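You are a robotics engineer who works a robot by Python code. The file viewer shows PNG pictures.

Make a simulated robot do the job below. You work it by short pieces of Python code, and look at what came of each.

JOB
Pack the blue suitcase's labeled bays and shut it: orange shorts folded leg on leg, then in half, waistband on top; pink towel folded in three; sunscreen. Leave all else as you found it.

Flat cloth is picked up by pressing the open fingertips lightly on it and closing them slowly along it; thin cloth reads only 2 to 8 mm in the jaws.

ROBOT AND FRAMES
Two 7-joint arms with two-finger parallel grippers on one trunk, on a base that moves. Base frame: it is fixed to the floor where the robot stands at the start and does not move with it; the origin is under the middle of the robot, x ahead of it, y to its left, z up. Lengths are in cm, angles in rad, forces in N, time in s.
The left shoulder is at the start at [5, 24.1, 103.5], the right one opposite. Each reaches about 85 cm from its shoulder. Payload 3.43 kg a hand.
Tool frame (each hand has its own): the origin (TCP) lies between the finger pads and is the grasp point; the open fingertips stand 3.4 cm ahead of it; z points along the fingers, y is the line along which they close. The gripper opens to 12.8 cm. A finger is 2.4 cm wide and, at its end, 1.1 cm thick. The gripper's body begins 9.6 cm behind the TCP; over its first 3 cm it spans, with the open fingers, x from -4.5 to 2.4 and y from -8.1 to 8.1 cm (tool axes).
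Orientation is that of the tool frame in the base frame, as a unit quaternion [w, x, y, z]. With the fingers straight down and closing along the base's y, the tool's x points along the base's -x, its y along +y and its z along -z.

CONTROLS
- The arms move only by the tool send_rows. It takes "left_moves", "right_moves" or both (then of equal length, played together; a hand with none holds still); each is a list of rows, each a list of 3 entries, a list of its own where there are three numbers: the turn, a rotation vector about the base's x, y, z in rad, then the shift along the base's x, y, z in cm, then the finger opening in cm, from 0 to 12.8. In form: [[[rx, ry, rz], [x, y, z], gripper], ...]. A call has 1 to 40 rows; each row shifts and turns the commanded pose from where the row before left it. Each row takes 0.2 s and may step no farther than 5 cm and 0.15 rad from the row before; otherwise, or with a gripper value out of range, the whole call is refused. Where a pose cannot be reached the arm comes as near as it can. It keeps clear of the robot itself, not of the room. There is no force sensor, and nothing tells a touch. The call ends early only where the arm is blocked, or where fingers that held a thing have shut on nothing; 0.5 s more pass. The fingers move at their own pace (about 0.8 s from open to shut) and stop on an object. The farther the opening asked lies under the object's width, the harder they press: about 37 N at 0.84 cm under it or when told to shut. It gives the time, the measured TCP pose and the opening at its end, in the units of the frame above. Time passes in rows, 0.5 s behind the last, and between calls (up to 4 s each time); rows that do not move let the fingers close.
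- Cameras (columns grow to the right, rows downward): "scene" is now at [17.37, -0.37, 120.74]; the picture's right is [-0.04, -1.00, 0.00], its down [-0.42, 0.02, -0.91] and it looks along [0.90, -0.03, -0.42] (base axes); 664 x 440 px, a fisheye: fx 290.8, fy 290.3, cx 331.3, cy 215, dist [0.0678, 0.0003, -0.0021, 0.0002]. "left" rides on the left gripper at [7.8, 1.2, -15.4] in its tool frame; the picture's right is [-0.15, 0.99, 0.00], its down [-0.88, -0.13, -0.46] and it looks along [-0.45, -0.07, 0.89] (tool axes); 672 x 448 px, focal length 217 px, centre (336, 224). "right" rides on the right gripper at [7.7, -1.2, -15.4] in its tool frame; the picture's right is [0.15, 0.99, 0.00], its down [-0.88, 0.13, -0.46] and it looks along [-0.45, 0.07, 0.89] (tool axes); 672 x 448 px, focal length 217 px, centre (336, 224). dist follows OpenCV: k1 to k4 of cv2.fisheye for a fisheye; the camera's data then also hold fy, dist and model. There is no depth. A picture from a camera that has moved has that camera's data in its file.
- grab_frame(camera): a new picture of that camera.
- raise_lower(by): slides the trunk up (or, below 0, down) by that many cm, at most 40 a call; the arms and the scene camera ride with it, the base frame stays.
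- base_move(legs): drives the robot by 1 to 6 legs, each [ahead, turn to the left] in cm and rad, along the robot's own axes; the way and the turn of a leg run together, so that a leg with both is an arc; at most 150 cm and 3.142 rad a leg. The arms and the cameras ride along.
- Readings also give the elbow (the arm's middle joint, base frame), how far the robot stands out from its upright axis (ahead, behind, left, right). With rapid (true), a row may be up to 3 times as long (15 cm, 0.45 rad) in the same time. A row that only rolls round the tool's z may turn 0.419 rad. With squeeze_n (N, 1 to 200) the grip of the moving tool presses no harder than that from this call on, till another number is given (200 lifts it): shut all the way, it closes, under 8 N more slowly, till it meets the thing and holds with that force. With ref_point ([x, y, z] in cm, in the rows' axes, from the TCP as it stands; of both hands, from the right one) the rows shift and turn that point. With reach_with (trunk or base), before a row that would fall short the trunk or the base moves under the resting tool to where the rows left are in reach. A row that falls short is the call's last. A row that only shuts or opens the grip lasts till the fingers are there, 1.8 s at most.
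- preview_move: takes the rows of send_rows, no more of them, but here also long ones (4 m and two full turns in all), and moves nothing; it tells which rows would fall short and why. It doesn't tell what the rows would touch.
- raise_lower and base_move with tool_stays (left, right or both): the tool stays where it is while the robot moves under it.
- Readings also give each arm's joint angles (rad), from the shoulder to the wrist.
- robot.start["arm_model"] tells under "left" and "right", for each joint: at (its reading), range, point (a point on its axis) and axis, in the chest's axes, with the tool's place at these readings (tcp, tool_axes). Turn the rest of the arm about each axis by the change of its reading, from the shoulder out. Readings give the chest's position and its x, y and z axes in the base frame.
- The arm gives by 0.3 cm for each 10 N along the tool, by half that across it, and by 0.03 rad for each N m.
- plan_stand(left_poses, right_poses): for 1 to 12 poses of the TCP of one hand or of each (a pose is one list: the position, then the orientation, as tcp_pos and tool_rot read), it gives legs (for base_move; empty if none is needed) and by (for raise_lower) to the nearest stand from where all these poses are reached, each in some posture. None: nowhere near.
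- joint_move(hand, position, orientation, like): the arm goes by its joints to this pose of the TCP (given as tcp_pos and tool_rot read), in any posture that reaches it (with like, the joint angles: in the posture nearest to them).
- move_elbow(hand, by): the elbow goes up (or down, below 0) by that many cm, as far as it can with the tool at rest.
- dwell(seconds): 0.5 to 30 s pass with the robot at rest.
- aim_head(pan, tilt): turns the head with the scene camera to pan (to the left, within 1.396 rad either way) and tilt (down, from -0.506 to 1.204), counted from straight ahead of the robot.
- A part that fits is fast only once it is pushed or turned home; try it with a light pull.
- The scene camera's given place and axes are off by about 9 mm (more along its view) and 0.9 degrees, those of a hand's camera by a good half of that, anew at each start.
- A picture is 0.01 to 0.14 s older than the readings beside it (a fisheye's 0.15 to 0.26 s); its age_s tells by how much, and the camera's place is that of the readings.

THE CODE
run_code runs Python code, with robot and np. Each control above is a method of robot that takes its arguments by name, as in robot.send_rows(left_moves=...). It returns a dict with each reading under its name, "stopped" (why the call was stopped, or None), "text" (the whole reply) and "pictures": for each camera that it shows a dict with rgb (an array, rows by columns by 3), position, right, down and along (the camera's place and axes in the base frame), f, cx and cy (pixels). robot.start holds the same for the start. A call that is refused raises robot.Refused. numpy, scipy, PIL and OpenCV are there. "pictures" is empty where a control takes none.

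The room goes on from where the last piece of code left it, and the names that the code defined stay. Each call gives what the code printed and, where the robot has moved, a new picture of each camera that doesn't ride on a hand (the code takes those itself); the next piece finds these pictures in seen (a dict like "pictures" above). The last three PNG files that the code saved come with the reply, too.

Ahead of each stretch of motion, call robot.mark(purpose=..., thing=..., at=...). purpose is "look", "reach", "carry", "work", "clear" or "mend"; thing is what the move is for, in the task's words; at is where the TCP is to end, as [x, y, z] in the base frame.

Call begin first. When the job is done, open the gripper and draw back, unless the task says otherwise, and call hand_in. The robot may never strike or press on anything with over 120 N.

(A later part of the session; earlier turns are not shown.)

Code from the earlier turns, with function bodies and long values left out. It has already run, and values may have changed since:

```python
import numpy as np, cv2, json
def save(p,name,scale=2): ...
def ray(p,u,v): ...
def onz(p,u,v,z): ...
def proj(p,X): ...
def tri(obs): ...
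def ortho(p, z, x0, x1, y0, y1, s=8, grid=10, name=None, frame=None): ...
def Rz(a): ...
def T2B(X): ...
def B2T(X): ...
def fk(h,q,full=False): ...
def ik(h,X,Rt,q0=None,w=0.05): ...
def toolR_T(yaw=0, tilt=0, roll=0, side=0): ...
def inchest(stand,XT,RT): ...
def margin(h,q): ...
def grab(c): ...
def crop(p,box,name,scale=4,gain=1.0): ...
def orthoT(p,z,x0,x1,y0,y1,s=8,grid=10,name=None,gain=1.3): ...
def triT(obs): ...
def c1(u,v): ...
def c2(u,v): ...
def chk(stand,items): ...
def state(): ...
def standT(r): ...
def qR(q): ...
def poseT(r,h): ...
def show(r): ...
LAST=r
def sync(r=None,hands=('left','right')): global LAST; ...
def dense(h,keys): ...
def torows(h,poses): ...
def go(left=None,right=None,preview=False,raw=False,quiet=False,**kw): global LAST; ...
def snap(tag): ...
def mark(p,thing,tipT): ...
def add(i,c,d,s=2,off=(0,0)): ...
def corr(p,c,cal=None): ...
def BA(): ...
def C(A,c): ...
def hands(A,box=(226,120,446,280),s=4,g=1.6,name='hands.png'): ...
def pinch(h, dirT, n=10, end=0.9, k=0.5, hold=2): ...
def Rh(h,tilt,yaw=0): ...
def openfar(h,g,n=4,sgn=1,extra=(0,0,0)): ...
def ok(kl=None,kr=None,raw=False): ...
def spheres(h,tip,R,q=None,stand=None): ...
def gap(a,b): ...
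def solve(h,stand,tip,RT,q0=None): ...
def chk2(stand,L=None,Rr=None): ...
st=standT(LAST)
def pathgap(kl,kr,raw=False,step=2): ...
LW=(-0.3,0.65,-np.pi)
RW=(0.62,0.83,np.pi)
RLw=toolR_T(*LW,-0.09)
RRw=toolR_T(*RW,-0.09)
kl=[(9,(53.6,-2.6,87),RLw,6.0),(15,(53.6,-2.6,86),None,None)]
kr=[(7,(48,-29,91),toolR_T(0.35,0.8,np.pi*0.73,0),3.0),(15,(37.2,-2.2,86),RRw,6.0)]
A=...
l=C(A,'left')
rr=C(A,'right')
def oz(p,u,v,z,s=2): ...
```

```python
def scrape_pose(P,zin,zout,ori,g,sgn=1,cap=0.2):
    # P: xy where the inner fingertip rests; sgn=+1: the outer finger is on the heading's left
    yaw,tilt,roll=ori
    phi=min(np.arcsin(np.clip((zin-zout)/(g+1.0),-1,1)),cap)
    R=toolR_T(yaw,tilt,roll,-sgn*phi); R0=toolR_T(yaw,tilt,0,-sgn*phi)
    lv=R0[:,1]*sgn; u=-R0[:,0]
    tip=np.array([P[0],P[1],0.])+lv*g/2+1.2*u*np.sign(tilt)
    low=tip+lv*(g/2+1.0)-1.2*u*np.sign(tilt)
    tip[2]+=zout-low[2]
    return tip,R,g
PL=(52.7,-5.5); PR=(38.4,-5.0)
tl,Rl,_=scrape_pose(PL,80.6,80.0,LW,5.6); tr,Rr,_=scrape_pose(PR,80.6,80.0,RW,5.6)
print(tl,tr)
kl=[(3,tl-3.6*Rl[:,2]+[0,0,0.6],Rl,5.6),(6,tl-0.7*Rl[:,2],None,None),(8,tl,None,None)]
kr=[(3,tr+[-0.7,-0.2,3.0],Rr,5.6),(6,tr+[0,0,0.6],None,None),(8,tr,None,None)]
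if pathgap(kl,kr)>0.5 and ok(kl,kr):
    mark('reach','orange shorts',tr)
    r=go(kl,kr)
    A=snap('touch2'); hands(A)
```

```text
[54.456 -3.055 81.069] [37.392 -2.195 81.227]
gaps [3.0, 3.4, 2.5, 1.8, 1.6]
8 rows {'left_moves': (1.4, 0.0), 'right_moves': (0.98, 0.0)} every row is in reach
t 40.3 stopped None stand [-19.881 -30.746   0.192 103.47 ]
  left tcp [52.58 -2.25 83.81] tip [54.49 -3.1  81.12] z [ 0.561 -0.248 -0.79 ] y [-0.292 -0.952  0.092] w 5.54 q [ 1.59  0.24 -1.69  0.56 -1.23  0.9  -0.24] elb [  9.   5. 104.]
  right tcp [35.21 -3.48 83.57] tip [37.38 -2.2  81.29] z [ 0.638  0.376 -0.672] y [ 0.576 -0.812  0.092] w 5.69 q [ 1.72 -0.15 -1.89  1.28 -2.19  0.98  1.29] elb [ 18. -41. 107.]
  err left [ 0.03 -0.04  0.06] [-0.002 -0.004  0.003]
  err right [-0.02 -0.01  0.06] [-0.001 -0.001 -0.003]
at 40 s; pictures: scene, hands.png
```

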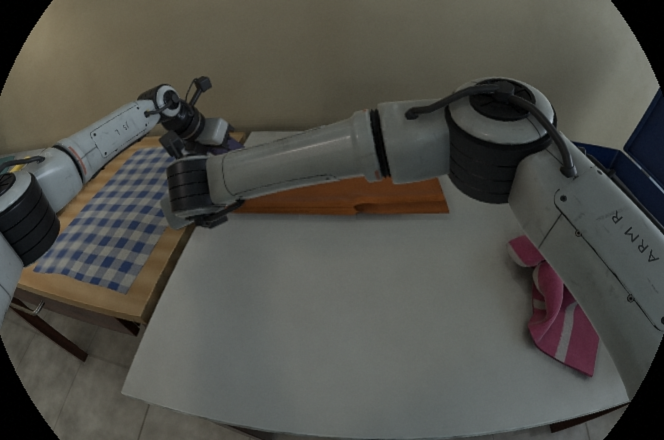

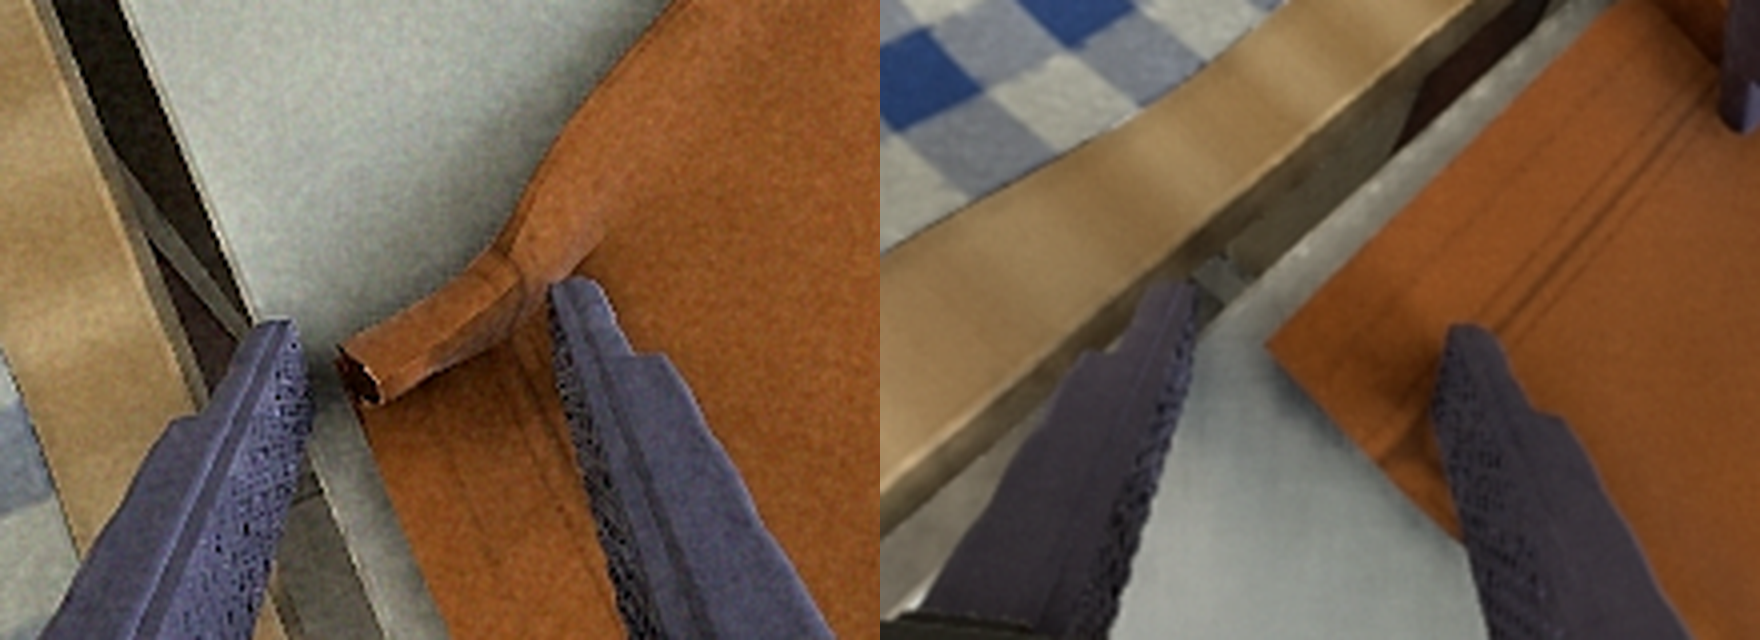

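```python
r=go([(2,tl+[-0.05,-0.15,-0.35],None,None)],[(2,tr+[0.1,-0.1,-0.35],None,None)])
```

```text
t 40.8 stopped None stand [-19.927 -30.765   0.192 103.48 ]
  left tcp [52.54 -2.3  83.71] tip [54.46 -3.14 81.03] z [ 0.563 -0.246 -0.789] y [-0.29  -0.953  0.091] w 5.54 q [ 1.58  0.25 -1.7   0.56 -1.23  0.89 -0.23] elb [  9.   5. 104.]
  right tcp [35.24 -3.49 83.52] tip [37.41 -2.2  81.24] z [ 0.639  0.379 -0.669] y [ 0.577 -0.812  0.092] w 5.69 q [ 1.72 -0.15 -1.9   1.28 -2.2   0.98  1.3 ] elb [ 18. -41. 107.]
  err left [0.05 0.07 0.31] [-0.002 -0.006  0.006]
  err right [-0.08  0.09  0.37] [ 0.001 -0.004 -0.002]
at 41 s; pictures: scene
```

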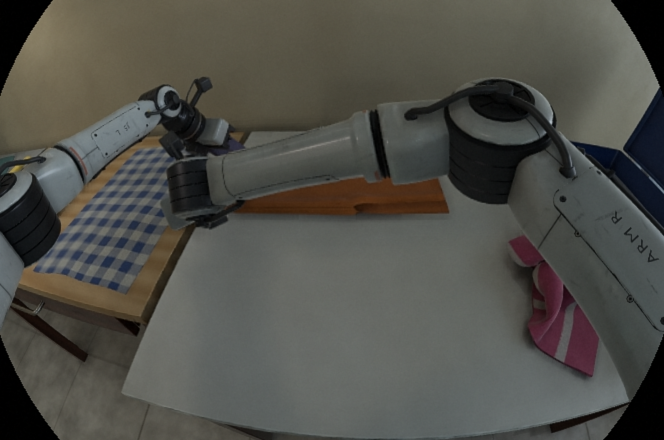

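```python
def scrape(P,zin,zout,ori,g0,sgn=1,n=10,end=1.4,hold=2,cap=0.2):
    ps=[scrape_pose(P,zin,zout,ori,g0+(end-g0)*i/n,sgn,cap) for i in range(1,n+1)]
    return ps+[(ps[-1][0],ps[-1][1],0.0)]*hold
pl=scrape(PL,80.45,79.85,LW,5.6); pr=scrape(PR,80.45,79.85,RW,5.6)
if pathgap(pl,pr,raw=True,step=4)>0 and ok(pl,pr,raw=True):
    mark('work','orange shorts',pr[-1][0])
    r=go(pl,pr,raw=True)
    A=snap('pinch2'); hands(A)
```

```text
gaps [1.6, 1.6, 1.3, 1.5]
12 rows {'left_moves': (0.21, 0.022), 'right_moves': (0.21, 0.022)} every row is in reach
t 48.5 stopped None stand [-19.937 -30.763   0.192 103.49 ]
  left tcp [52.01 -3.84 83.81] tip [53.82 -4.96 81.16] z [ 0.533 -0.33  -0.779] y [-0.29  -0.936  0.198] w 0.47 q [ 1.57  0.24 -1.64  0.53 -1.17  0.94 -0.26] elb [  9.   5. 103.]
  right tcp [36.29 -4.86 83.61] tip [38.61 -3.76 81.38] z [ 0.683  0.323 -0.655] y [ 0.568 -0.799  0.198] w 0.5 q [ 1.75 -0.16 -1.95  1.28 -2.19  1.01  1.26] elb [ 18. -41. 108.]
  err left [-0.03  0.03  0.26] [-0.    -0.002  0.001]
  err right [0.05 0.07 0.33] [ 0.006 -0.006 -0.   ]
at 49 s; pictures: scene, hands.png
```

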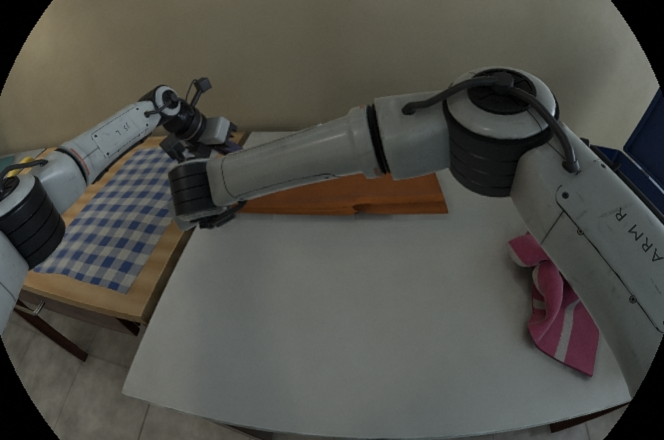

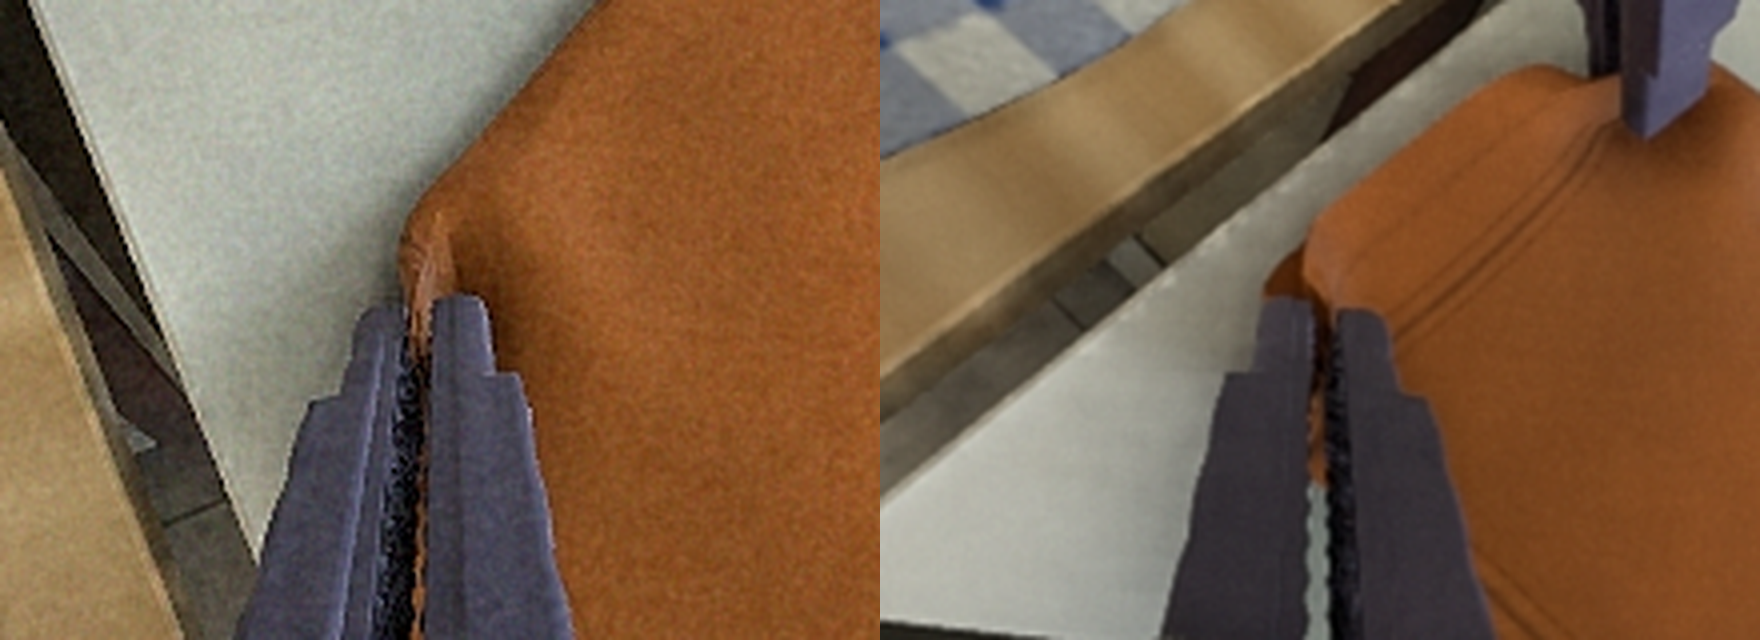

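```python
st=standT(LAST)
for hd in (-0.25,-0.4):
    s2=(st[0],st[1],hd,st[3])
    chk2(s2,((53.8,-25,95.5),toolR_T(-0.3,0.65,-np.pi,0.05)),((38.6,-24,95.5),toolR_T(0.62,0.83,np.pi,0.05)))
    for lean in (0.3,0.5):
        chk2(s2,((53.8,-44.5,83),toolR_T(-0.25,0.65,-np.pi,lean)),((38.6,-44.5,83),toolR_T(0.5,0.8,np.pi,lean+0.1)))
kl=[(3,(53.8,-6,85.5),None,None),(8,(53.8,-13,92.5),toolR_T(*LW,-0.05),None)]
kr=[(3,(38.6,-5,85.5),None,None),(8,(38.6,-12,92.5),toolR_T(*RW,-0.05),None)]
if pathgap(kl,kr)>0 and ok(kl,kr):
    mark('work','orange shorts',(38.6,-12,92.5))
    r=go(kl,kr)
    A=snap('lift2'); hands(A,box=(136,0,536,300),s=2); crop(A['scene'],(120,60,490,280),'a.png',4,1.6)
```

```text
[-19.94 -30.76  -0.25 103.49] l [ 1.99  0.63 -1.81  1.33 -1.68  1.17  0.68] err 0.0 m 0.76 r [ 1.82  0.05 -1.56  1.41 -1.75  0.9   0.66] err 0.0 m 0.45 gap 2.6
[-19.94 -30.76  -0.25 103.49] l [ 1.74 -0.18 -2.09  0.62 -1.71  1.13  0.83] err 0.0 m 0.22 r [ 1.53  0.61 -1.61  1.54 -1.38  0.65  0.24] err 0.0 m 0.96 gap 0.4
[-19.94 -30.76  -0.25 103.49] l [ 1.57 -0.4  -1.85  0.22 -2.07  1.25  0.59] err 0.0 m 0.00 r [ 1.27  0.59 -1.26  1.43 -1.33  0.84  0.12] err 0.0 m 0.99 gap -0.4
[-19.94 -30.76  -0.4  103.49] l [ 1.97  0.89 -1.72  1.51 -1.8   1.28  0.74] err 0.0 m 0.73 r [ 1.77 -0.15 -1.48  1.23 -1.71  0.91  0.49] err 0.0 m 0.25 gap 2.6
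[-19.94 -30.76  -0.4  103.49] l [ 1.8   0.12 -2.05  0.98 -1.85  1.2   1.03] err 0.0 m 0.52 r [ 1.37  0.35 -1.36  1.35 -1.48  0.84  0.13] err 0.0 m 0.75 gap 0.4
[-19.94 -30.76  -0.4  103.49] l [ 1.77 -0.03 -2.15  0.82 -1.83  1.29  0.93] err 0.0 m 0.37 r [ 1.25  0.31 -1.17  1.22 -1.37  0.95  0.02] err 0.0 m 0.72 gap -0.4
gaps [1.6, 1.9, 2.5, 2.8, 2.9]
8 rows {'left_moves': (2.44, 0.03), 'right_moves': (2.41, 0.03)} every row is in reach
t 50.6 stopped None stand [-19.833 -30.717   0.192 103.48 ]
  left tcp [ 51.86 -12.23  95.2 ] tip [ 53.79 -12.96  92.5 ] z [ 0.568 -0.214 -0.795] y [-0.292 -0.955  0.048] w 0.43 q [ 1.83  0.11 -1.79  0.67 -1.26  1.    0.07] elb [ 10.   1. 111.]
  right tcp [ 36.49 -13.37  94.83] tip [ 38.59 -12.    92.54] z [ 0.618  0.404 -0.674] y [ 0.583 -0.811  0.049] w 0.5 q [ 1.95  0.22 -1.79  1.62 -1.99  1.02  1.17] elb [ 19. -53. 114.]
  err left [-0.01  0.04 -0.  ] [ 0.002 -0.002  0.003]
  err right [-0.01  0.    0.04] [0.    0.001 0.003]
at 51 s; pictures: scene, hands.png, a.png
```

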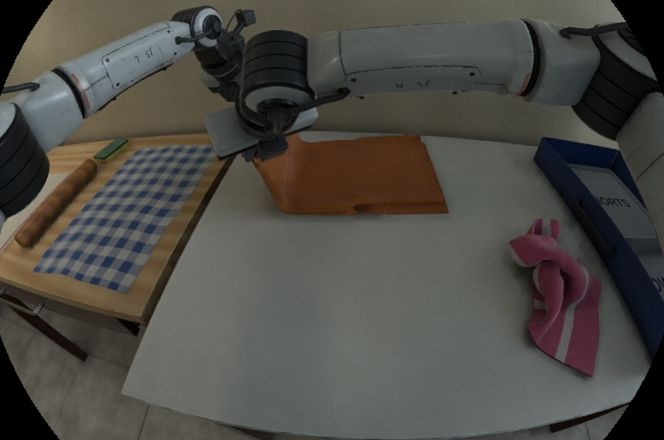

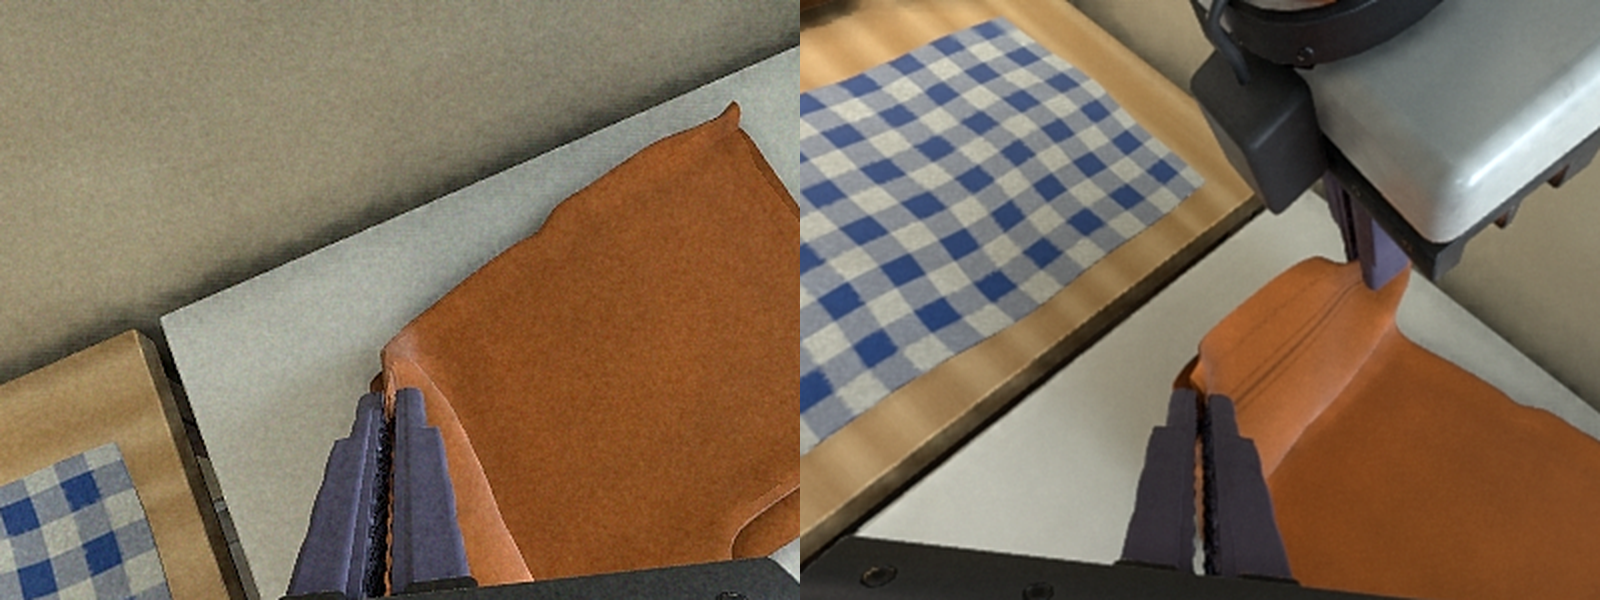

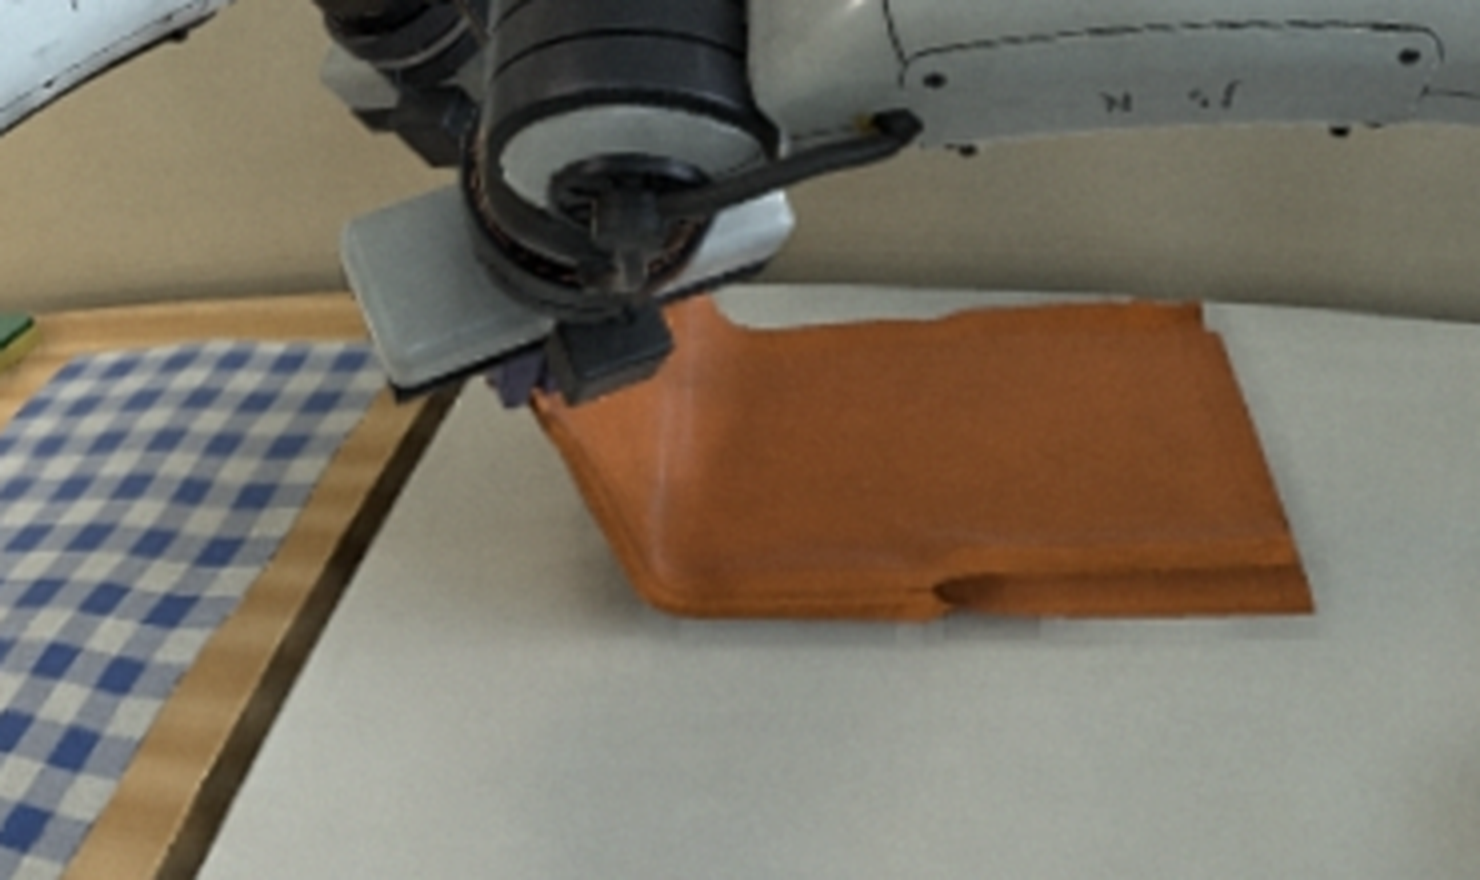

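```python
kl=[(5,(53.8,-22,96),toolR_T(-0.3,0.72,-np.pi,0.0),None)]
kr=[(5,(38.6,-21.3,96),toolR_T(0.62,0.86,np.pi,0.0),None)]
if pathgap(kl,kr)>0 and ok(kl,kr):
    mark('work','orange shorts',(38.6,-44.5,83))
    r=go(kl,kr)
    r=robot.base_move(legs=[[0,-0.52]],tool_stays='both'); sync(r); show(r); print(r['text'][:200])
    kl=[(5,(53.8,-34,93.5),toolR_T(-0.3,0.68,-np.pi,0.18),None),(10,(53.8,-42.3,87),toolR_T(-0.3,0.66,-np.pi,0.33),None),(13,(53.8,-44.7,83.6),toolR_T(-0.3,0.66,-np.pi,0.4),None)]
    kr=[(5,(38.6,-33.5,93.5),toolR_T(0.62,0.84,np.pi,0.18),None),(10,(38.6,-42,87),toolR_T(0.62,0.83,np.pi,0.33),None),(13,(38.6,-44.7,83.8),toolR_T(0.62,0.83,np.pi,0.4),None)]
    print(pathgap(kl,kr), ok(kl,kr))
    for h,k in (('left',kl),('right',kr)): print(h,min(p[2]-r_ for p,r_ in spheres(h,k[-1][1],k[-1][2])[:13]))
```

```text
gaps [3.2, 3.6, 3.5, 3.5]
5 rows {'left_moves': (1.94, 0.017), 'right_moves': (2.01, 0.012)} every row is in reach
t 52.5 stopped None stand [-19.84  -30.746   0.192 103.5  ]
  left tcp [ 51.66 -21.35  98.58] tip [ 53.8  -22.    96.02] z [ 0.629 -0.191 -0.753] y [-0.293 -0.956 -0.003] w 0.43 q [ 1.9  -0.04 -1.83  0.69 -1.34  0.96  0.27] elb [ 10.  -4. 113.]
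  right tcp [ 36.5  -22.77  98.27] tip [ 38.59 -21.28  96.05] z [ 0.615  0.44  -0.654] y [ 0.584 -0.812  0.002] w 0.5 q [ 2.02  0.54 -1.77  1.87 -1.94  1.    1.09] elb [ 17. -63. 115.]
  err left [0.   0.   0.02] [0.003 0.002 0.003]
  err right [-0.01  0.02  0.05] [-0.003  0.     0.003]
t 58.2 stopped None stand [-19.838 -30.736  -0.333 103.45 ]
  left tcp [ 51.72 -21.69  98.55] tip [ 53.85 -22.38  95.99] z [ 0.626 -0.201 -0.753] y [-0.303 -0.953  0.002] w 0.43 q [ 2.22  0.85 -2.11  1.54 -1.62  0.99  0.74] elb [ 17.   6. 116.]
  right tcp [ 36.61 -23.06  98.22] tip [ 38.71 -21.58  95.99] z [ 0.618  0.434 -0.656] y [ 0.573 -0.819 -0.002] w 0.5 q [ 1.89 -0.13 -1.62  1.29 -1.72  0.84  0.66] elb [  6. -59. 113.]
time: 58.2
left_tcp_pos: [97.84, 5.6, 98.55]
left_tool_rot: [0.012, 0.936, -0.029, 0.351]
left_width: 0.43
left_joint angles: [2.222, 0.85, -2.114, 1.539, -1.616, 0.986, 0.74]
left_elbow: [57.5, 23.6,
gaps [3.0, 2.1, 1.3, 0.7, 0.2, -0.1, -0.2, -0.2]
13 rows {'left_moves': (2.71, 0.037), 'right_moves': (2.74, 0.036)} every row is in reach
-0.2 True
left 88.24812705057062
right 86.77632117771351
at 58 s; pictures: scene
```

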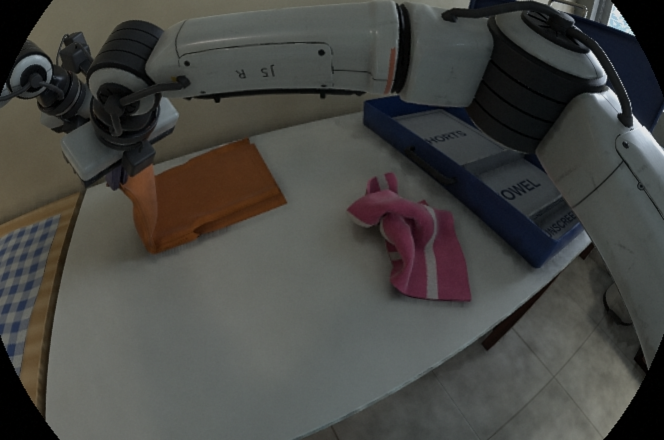

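```python
st=standT(LAST)
for L in [(-0.3,0.66,0.4),(-0.3,0.6,0.35),(-0.4,0.66,0.45)]:
  for Rr in [(0.62,0.83,0.25),(0.72,0.9,0.3),(0.62,0.95,0.3)]:
    print(L,Rr,end=' '); chk2(st,((53.8,-44.7,83.6),toolR_T(L[0],L[1],-np.pi,L[2])),((38.6,-44.7,83.8),toolR_T(Rr[0],Rr[1],np.pi,Rr[2])))
kl=[(5,(53.8,-34,93.5),toolR_T(-0.3,0.68,-np.pi,0.18),None),(10,(53.8,-42.3,87),toolR_T(-0.3,0.66,-np.pi,0.33),None),(13,(53.8,-44.7,83.6),toolR_T(-0.3,0.66,-np.pi,0.4),None)]
kr=[(5,(38.6,-33.5,93.5),toolR_T(0.67,0.88,np.pi,0.13),None),(10,(38.6,-42,87),toolR_T(0.72,0.9,np.pi,0.25),None),(13,(38.6,-44.7,83.8),toolR_T(0.72,0.9,np.pi,0.3),None)]
if pathgap(kl,kr)>1 and ok(kl,kr):
    r=go(kl,kr)
    A=snap('lay2'); hands(A,box=(136,0,536,300),s=2); crop(A['scene'],(100,60,470,280),'a.png',4,1.6)
```

```text
(-0.3, 0.66, 0.4) (0.62, 0.83, 0.25) [-19.84 -30.74  -0.33 103.45] l [ 1.82 -0.06 -2.19  0.84 -1.73  1.15  0.91] err 0.0 m 0.34 r [ 1.48  0.48 -1.5   1.45 -1.42  0.75  0.03] err 0.0 m 0.88 gap -2.6
(-0.3, 0.66, 0.4) (0.72, 0.9, 0.3) [-19.84 -30.74  -0.33 103.45] l [ 1.82 -0.06 -2.19  0.84 -1.73  1.15  0.91] err 0.0 m 0.34 r [ 1.36  0.48 -1.35  1.38 -1.32  0.81 -0.2 ] err 0.0 m 0.88 gap -0.4
(-0.3, 0.66, 0.4) (0.62, 0.95, 0.3) [-19.84 -30.74  -0.33 103.45] l [ 1.82 -0.06 -2.19  0.84 -1.73  1.15  0.91] err 0.0 m 0.34 r [ 1.41  0.54 -1.48  1.52 -1.44  0.61  0.03] err 0.0 m 0.94 gap -0.1
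(-0.3, 0.6, 0.35) (0.62, 0.83, 0.25) [-19.84 -30.74  -0.33 103.45] l [ 1.81 -0.07 -2.15  0.75 -1.65  1.17  0.82] err 0.0 m 0.33 r [ 1.48  0.48 -1.5   1.45 -1.42  0.75  0.03] err 0.0 m 0.88 gap -1.4
(-0.3, 0.6, 0.35) (0.72, 0.9, 0.3) [-19.84 -30.74  -0.33 103.45] l [ 1.81 -0.07 -2.15  0.75 -1.65  1.17  0.82] err 0.0 m 0.33 r [ 1.36  0.48 -1.35  1.38 -1.32  0.81 -0.2 ] err 0.0 m 0.88 gap 0.6
(-0.3, 0.6, 0.35) (0.62, 0.95, 0.3) [-19.84 -30.74  -0.33 103.45] l [ 1.81 -0.07 -2.15  0.75 -1.65  1.17  0.82] err 0.0 m 0.33 r [ 1.41  0.54 -1.48  1.52 -1.44  0.61  0.03] err 0.0 m 0.94 gap 1.3
(-0.4, 0.66, 0.45) (0.62, 0.83, 0.25) [-19.84 -30.74  -0.33 103.45] l [ 1.85 -0.02 -2.2   0.94 -1.77  1.11  0.87] err 0.0 m 0.36 r [ 1.48  0.48 -1.5   1.45 -1.42  0.75  0.03] err 0.0 m 0.88 gap -1.7
(-0.4, 0.66, 0.45) (0.72, 0.9, 0.3) [-19.84 -30.74  -0.33 103.45] l [ 1.85 -0.02 -2.2   0.94 -1.77  1.11  0.87] err 0.0 m 0.36 r [ 1.36  0.48 -1.35  1.38 -1.32  0.81 -0.2 ] err 0.0 m 0.88 gap 0.4
(-0.4, 0.66, 0.45) (0.62, 0.95, 0.3) [-19.84 -30.74  -0.33 103.45] l [ 1.85 -0.02 -2.2   0.94 -1.77  1.11  0.87] err 0.0 m 0.36 r [ 1.41  0.54 -1.48  1.52 -1.44  0.61  0.03] err 0.0 m 0.94 gap 0.6
gaps [3.1, 2.4, 1.7, 1.1, 0.5, 0.0, -0.4, -0.4]
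at 58 s; pictures: none, as the robot has not moved
```

```python
best=[]
for L in [(-0.35,0.6,0.3),(-0.45,0.6,0.35),(-0.5,0.6,0.45)]:
  for Rr in [(0.62,0.9,0.45),(0.7,0.9,0.4),(0.6,0.85,0.55)]:
    a=((53.8,-44.7,83.6),toolR_T(L[0],L[1],-np.pi,L[2])); b=((38.6,-44.7,83.8),toolR_T(Rr[0],Rr[1],np.pi,Rr[2]))
    ql,e1,_=solve('left',st,*a); qr,e2,_=solve('right',st,*b)
    g=gap(spheres('left',*a,ql,st),spheres('right',*b,qr,st)); low=min(p[2]-r_ for p,r_ in spheres('right',*b)[:13])
    print(L,Rr,round(g,1),round(low,1),round(e1+e2,1),round(margin('left',ql),2))
L=(-0.45,0.6,0.35); Rr=(0.62,0.9,0.45)
kl=[(5,(53.8,-34,93.5),toolR_T(-0.36,0.66,-np.pi,0.15),None),(10,(53.8,-42.3,87),toolR_T(-0.42,0.62,-np.pi,0.29),None),(13,(53.8,-44.7,83.6),toolR_T(L[0],L[1],-np.pi,L[2]),None)]
kr=[(5,(38.6,-33.5,93.5),toolR_T(0.62,0.88,np.pi,0.2),None),(10,(38.6,-42,87),toolR_T(0.62,0.9,np.pi,0.37),None),(13,(38.6,-44.7,83.8),toolR_T(Rr[0],Rr[1],np.pi,Rr[2]),None)]
if pathgap(kl,kr)>1 and ok(kl,kr):
    r=go(kl,kr)
    A=snap('lay2'); hands(A,box=(136,0,536,300),s=2); crop(A['scene'],(100,60,470,280),'a.png',4,1.6)
```

```text
(-0.35, 0.6, 0.3) (0.62, 0.9, 0.45) 3.4 85.6 0.0 0.4
(-0.35, 0.6, 0.3) (0.7, 0.9, 0.4) 3.1 86.0 0.0 0.4
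(-0.35, 0.6, 0.3) (0.6, 0.85, 0.55) 3.1 85.2 0.0 0.4
(-0.45, 0.6, 0.35) (0.62, 0.9, 0.45) 2.6 85.6 0.0 0.42
(-0.45, 0.6, 0.35) (0.7, 0.9, 0.4) 2.4 86.0 0.0 0.42
(-0.45, 0.6, 0.35) (0.6, 0.85, 0.55) 2.3 85.2 0.0 0.42
(-0.5, 0.6, 0.45) (0.62, 0.9, 0.45) 1.5 85.6 0.0 0.39
(-0.5, 0.6, 0.45) (0.7, 0.9, 0.4) 1.3 86.0 0.0 0.39
(-0.5, 0.6, 0.45) (0.6, 0.85, 0.55) 1.2 85.2 0.0 0.39
gaps [3.6, 3.8, 3.9, 3.6, 3.3, 3.0, 2.6, 2.6]
13 rows {'left_moves': (2.67, 0.034), 'right_moves': (2.76, 0.04)} every row is in reach
t 61.4 stopped None stand [-19.852 -30.712  -0.333 103.49 ]
  left tcp [ 51.58 -44.69  86.28] tip [ 53.72 -44.67  83.64] z [ 0.63   0.003 -0.777] y [-0.409 -0.849 -0.336] w 0.43 q [ 1.85  0.04 -2.14  0.93 -1.68  1.07  0.78] elb [ 21. -20. 111.]
  right tcp [ 36.98 -46.93  85.72] tip [ 38.61 -44.64  83.81] z [ 0.48   0.673 -0.563] y [ 0.519 -0.735 -0.436] w 0.47 q [ 1.38  0.5  -1.41  1.39 -1.24  0.74 -0.08] elb [ -1. -77.  98.]
  err left [-0.08  0.03  0.04] [-0.008  0.002  0.   ]
  err right [0.01 0.06 0.01] [-0.002  0.005 -0.003]
at 61 s; pictures: scene, hands.png, a.png
```

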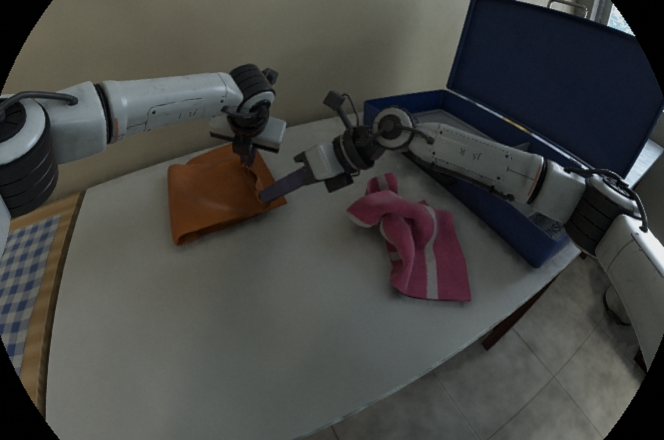

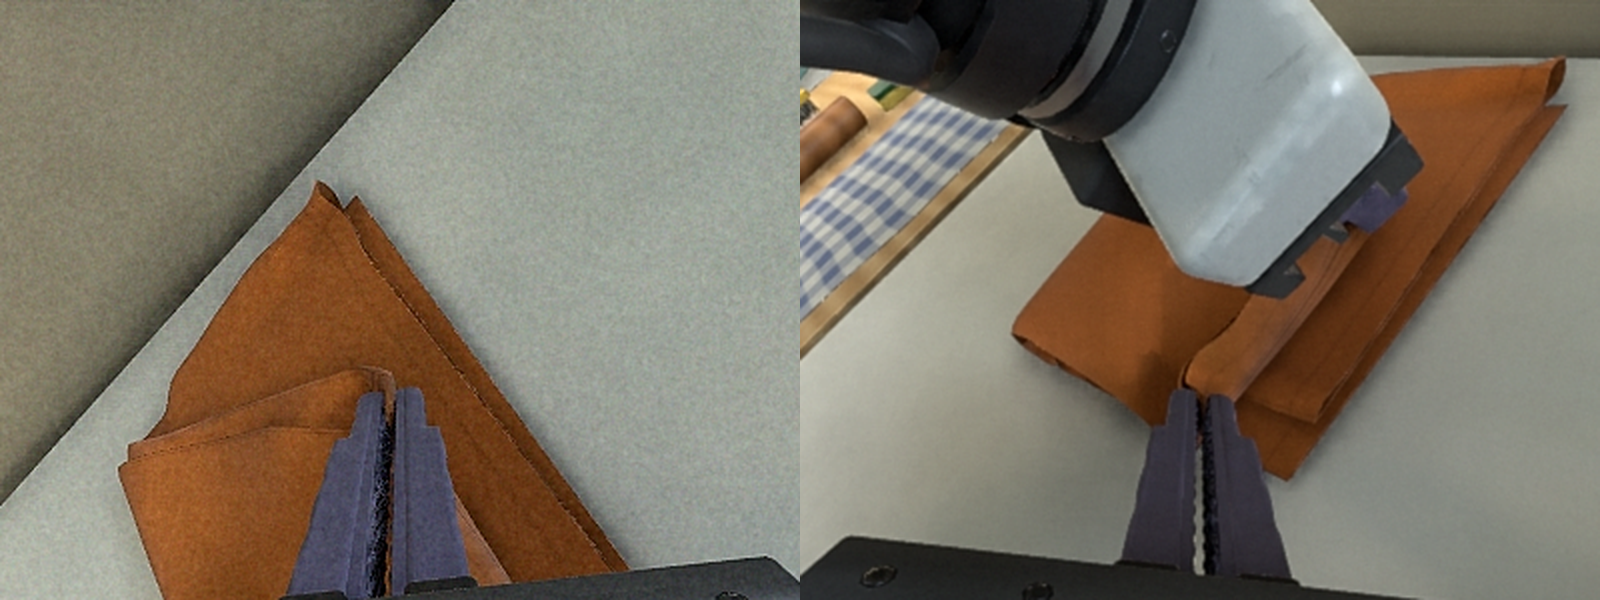

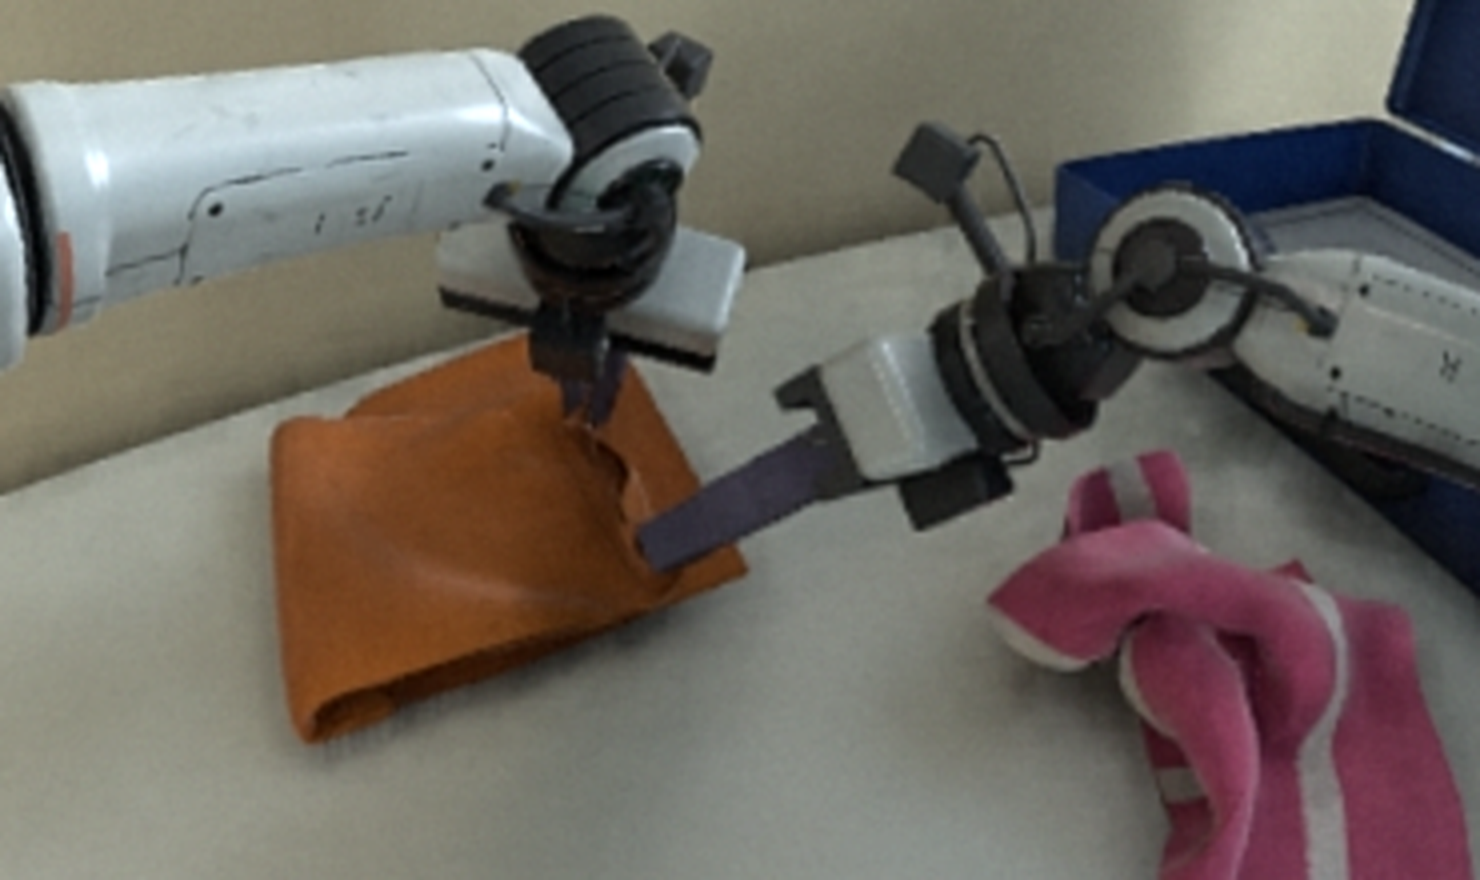

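```python
kl=[(3,(53.6,-46.5,83.7),toolR_T(-0.35,0.62,-np.pi,0.15),3.5),(7,(53.8,-50.5,83.4),toolR_T(-0.3,0.62,-np.pi,0.05),4.0),(11,(52,-52,90),toolR_T(-0.3,0.62,-np.pi,0.05),None)]
kr=[(3,(39.3,-46.3,83.9),toolR_T(0.55,0.88,np.pi,0.22),3.5),(7,(39.3,-50.5,83.7),toolR_T(0.5,0.85,np.pi,0.1),4.0),(11,(36.5,-53,90),toolR_T(0.5,0.85,np.pi,0.1),None)]
if pathgap(kl,kr)>0.8 and ok(kl,kr):
    mark('clear','orange shorts',(36.5,-53,90))
    r=go(kl,kr)
    A=snap('rel2'); hands(A,box=(36,0,476,330),s=2); crop(A['scene'],(100,60,470,280),'a.png',4,1.6)
```

```text
gaps [2.9, 3.8, 3.6, 3.6, 4.2, 5.0, 5.0]
11 rows {'left_moves': (2.54, 0.074), 'right_moves': (2.59, 0.08)} every row is in reach
t 64.2 stopped None stand [-19.828 -30.739  -0.333 103.55 ]
  left tcp [ 50.08 -51.59  92.77] tip [ 52.01 -52.04  90.01] z [ 0.568 -0.133 -0.812] y [-0.297 -0.953 -0.052] w 4.03 q [ 1.85 -0.1  -1.96  0.63 -1.54  1.13  0.8 ] elb [ 19. -24. 111.]
  right tcp [ 34.32 -54.42  92.25] tip [ 36.46 -53.    90.02] z [ 0.628  0.418 -0.657] y [ 0.477 -0.873 -0.099] w 4.07 q [ 1.66  0.7  -1.56  1.68 -1.56  0.78  0.22] elb [ -6. -81. 106.]
  err left [ 0.01 -0.04  0.01] [ 0.001 -0.002 -0.002]
  err right [-0.04 -0.    0.02] [-0.001 -0.    -0.   ]
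at 64 s; pictures: scene, hands.png, a.png
```

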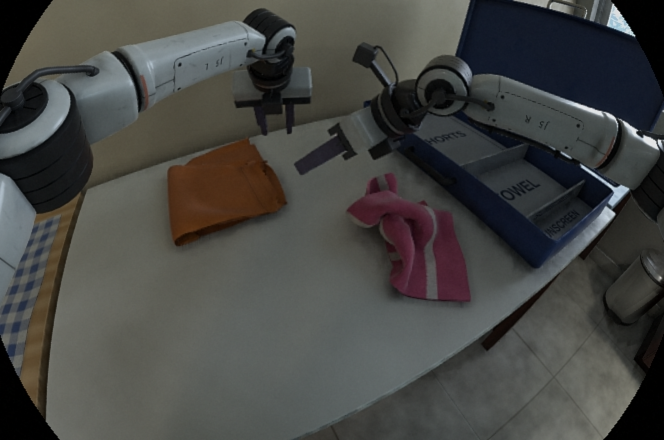

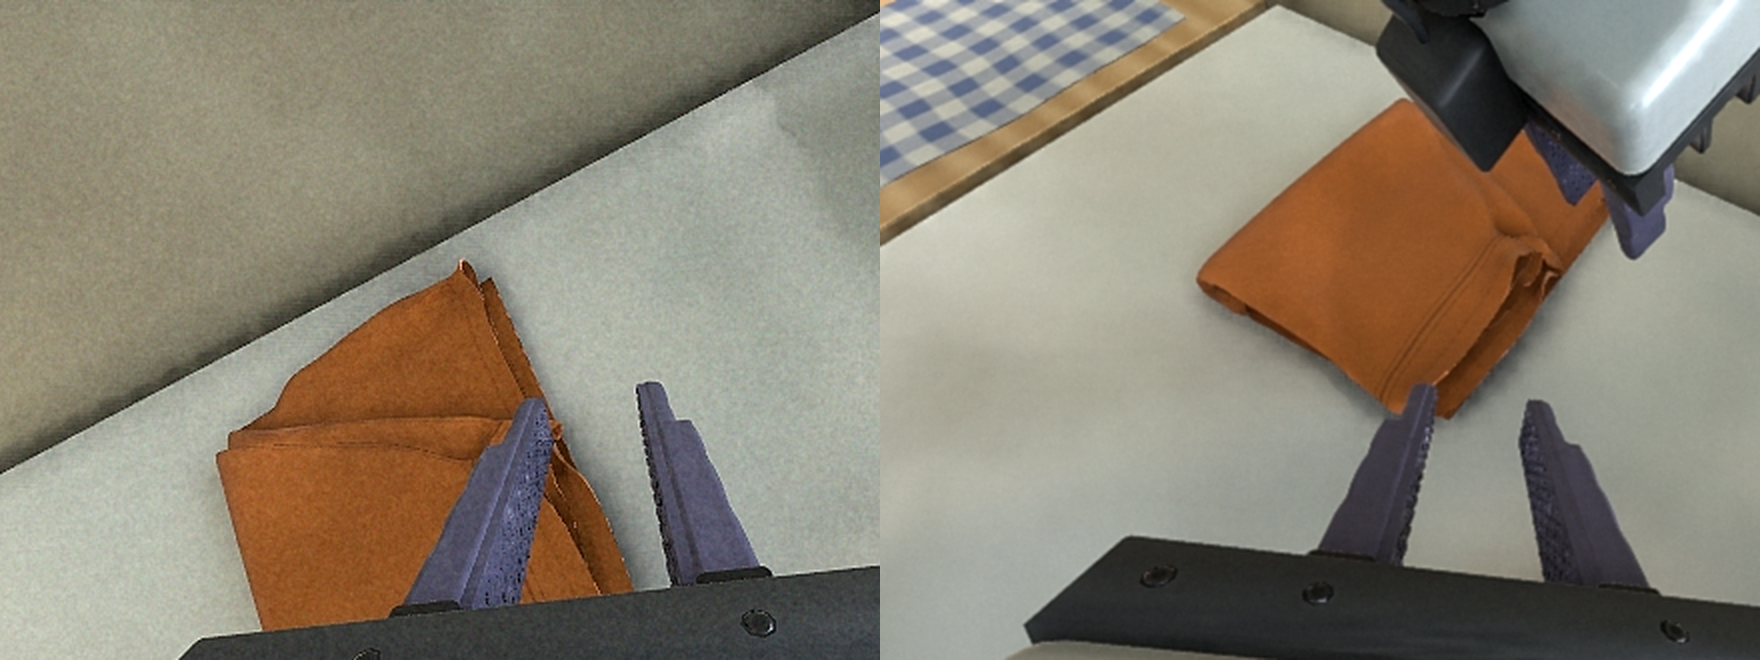

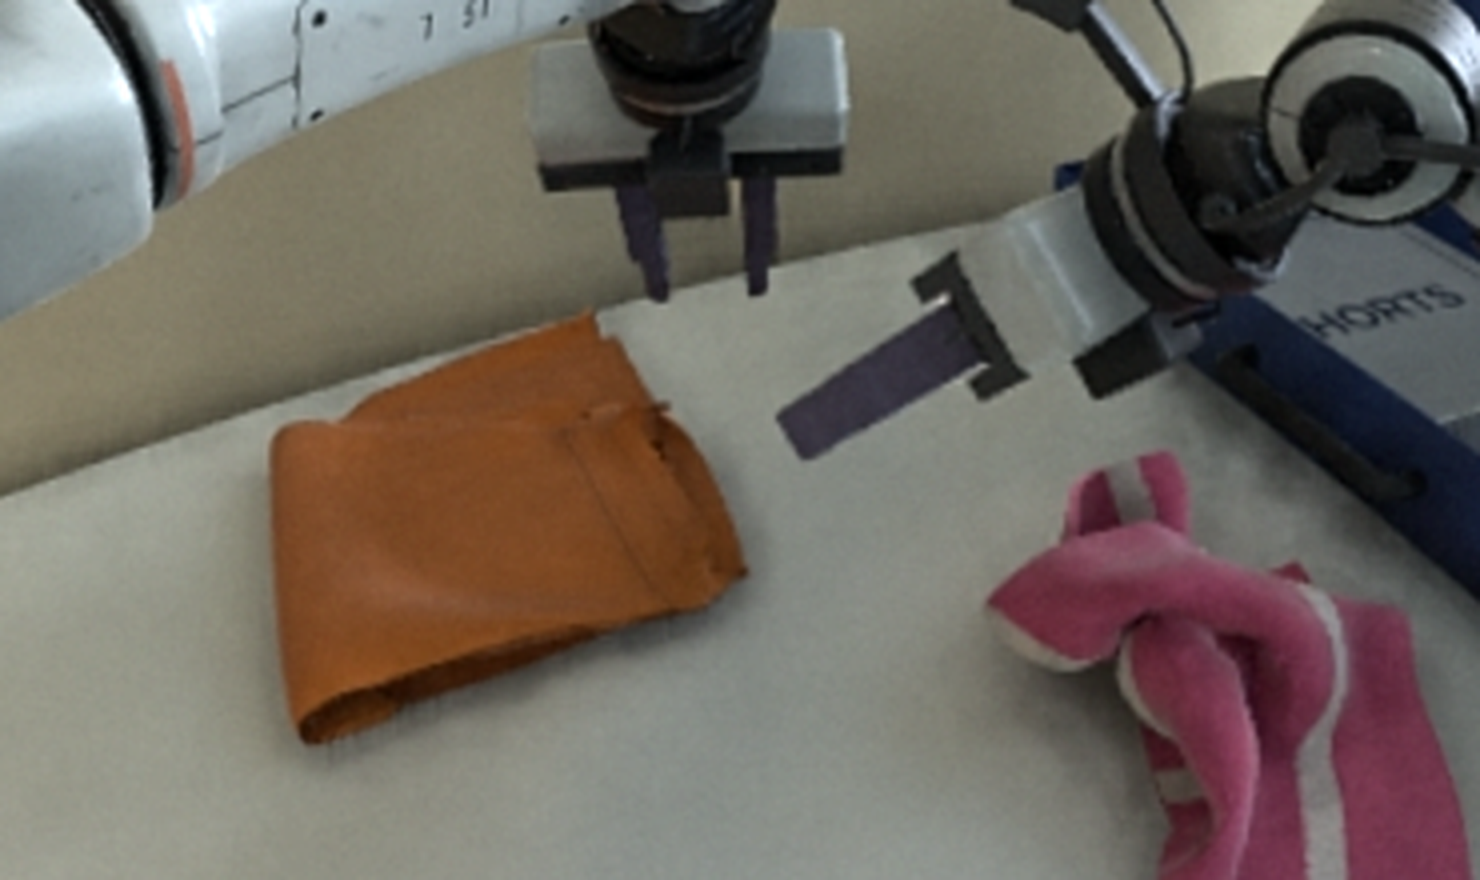

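```python
crop(A['right'],(180,30,420,230),'b.png',5,1.8)
s=C(A,'scene')
orthoT(s,81.5,-5,75,-120,-15,s=12,grid=5,name='a.png',gain=1.7)
crop(A['scene'],(340,0,664,290),'c.png',4,1.8)
```

```text
at 64 s; pictures: b.png, a.png, c.png
```

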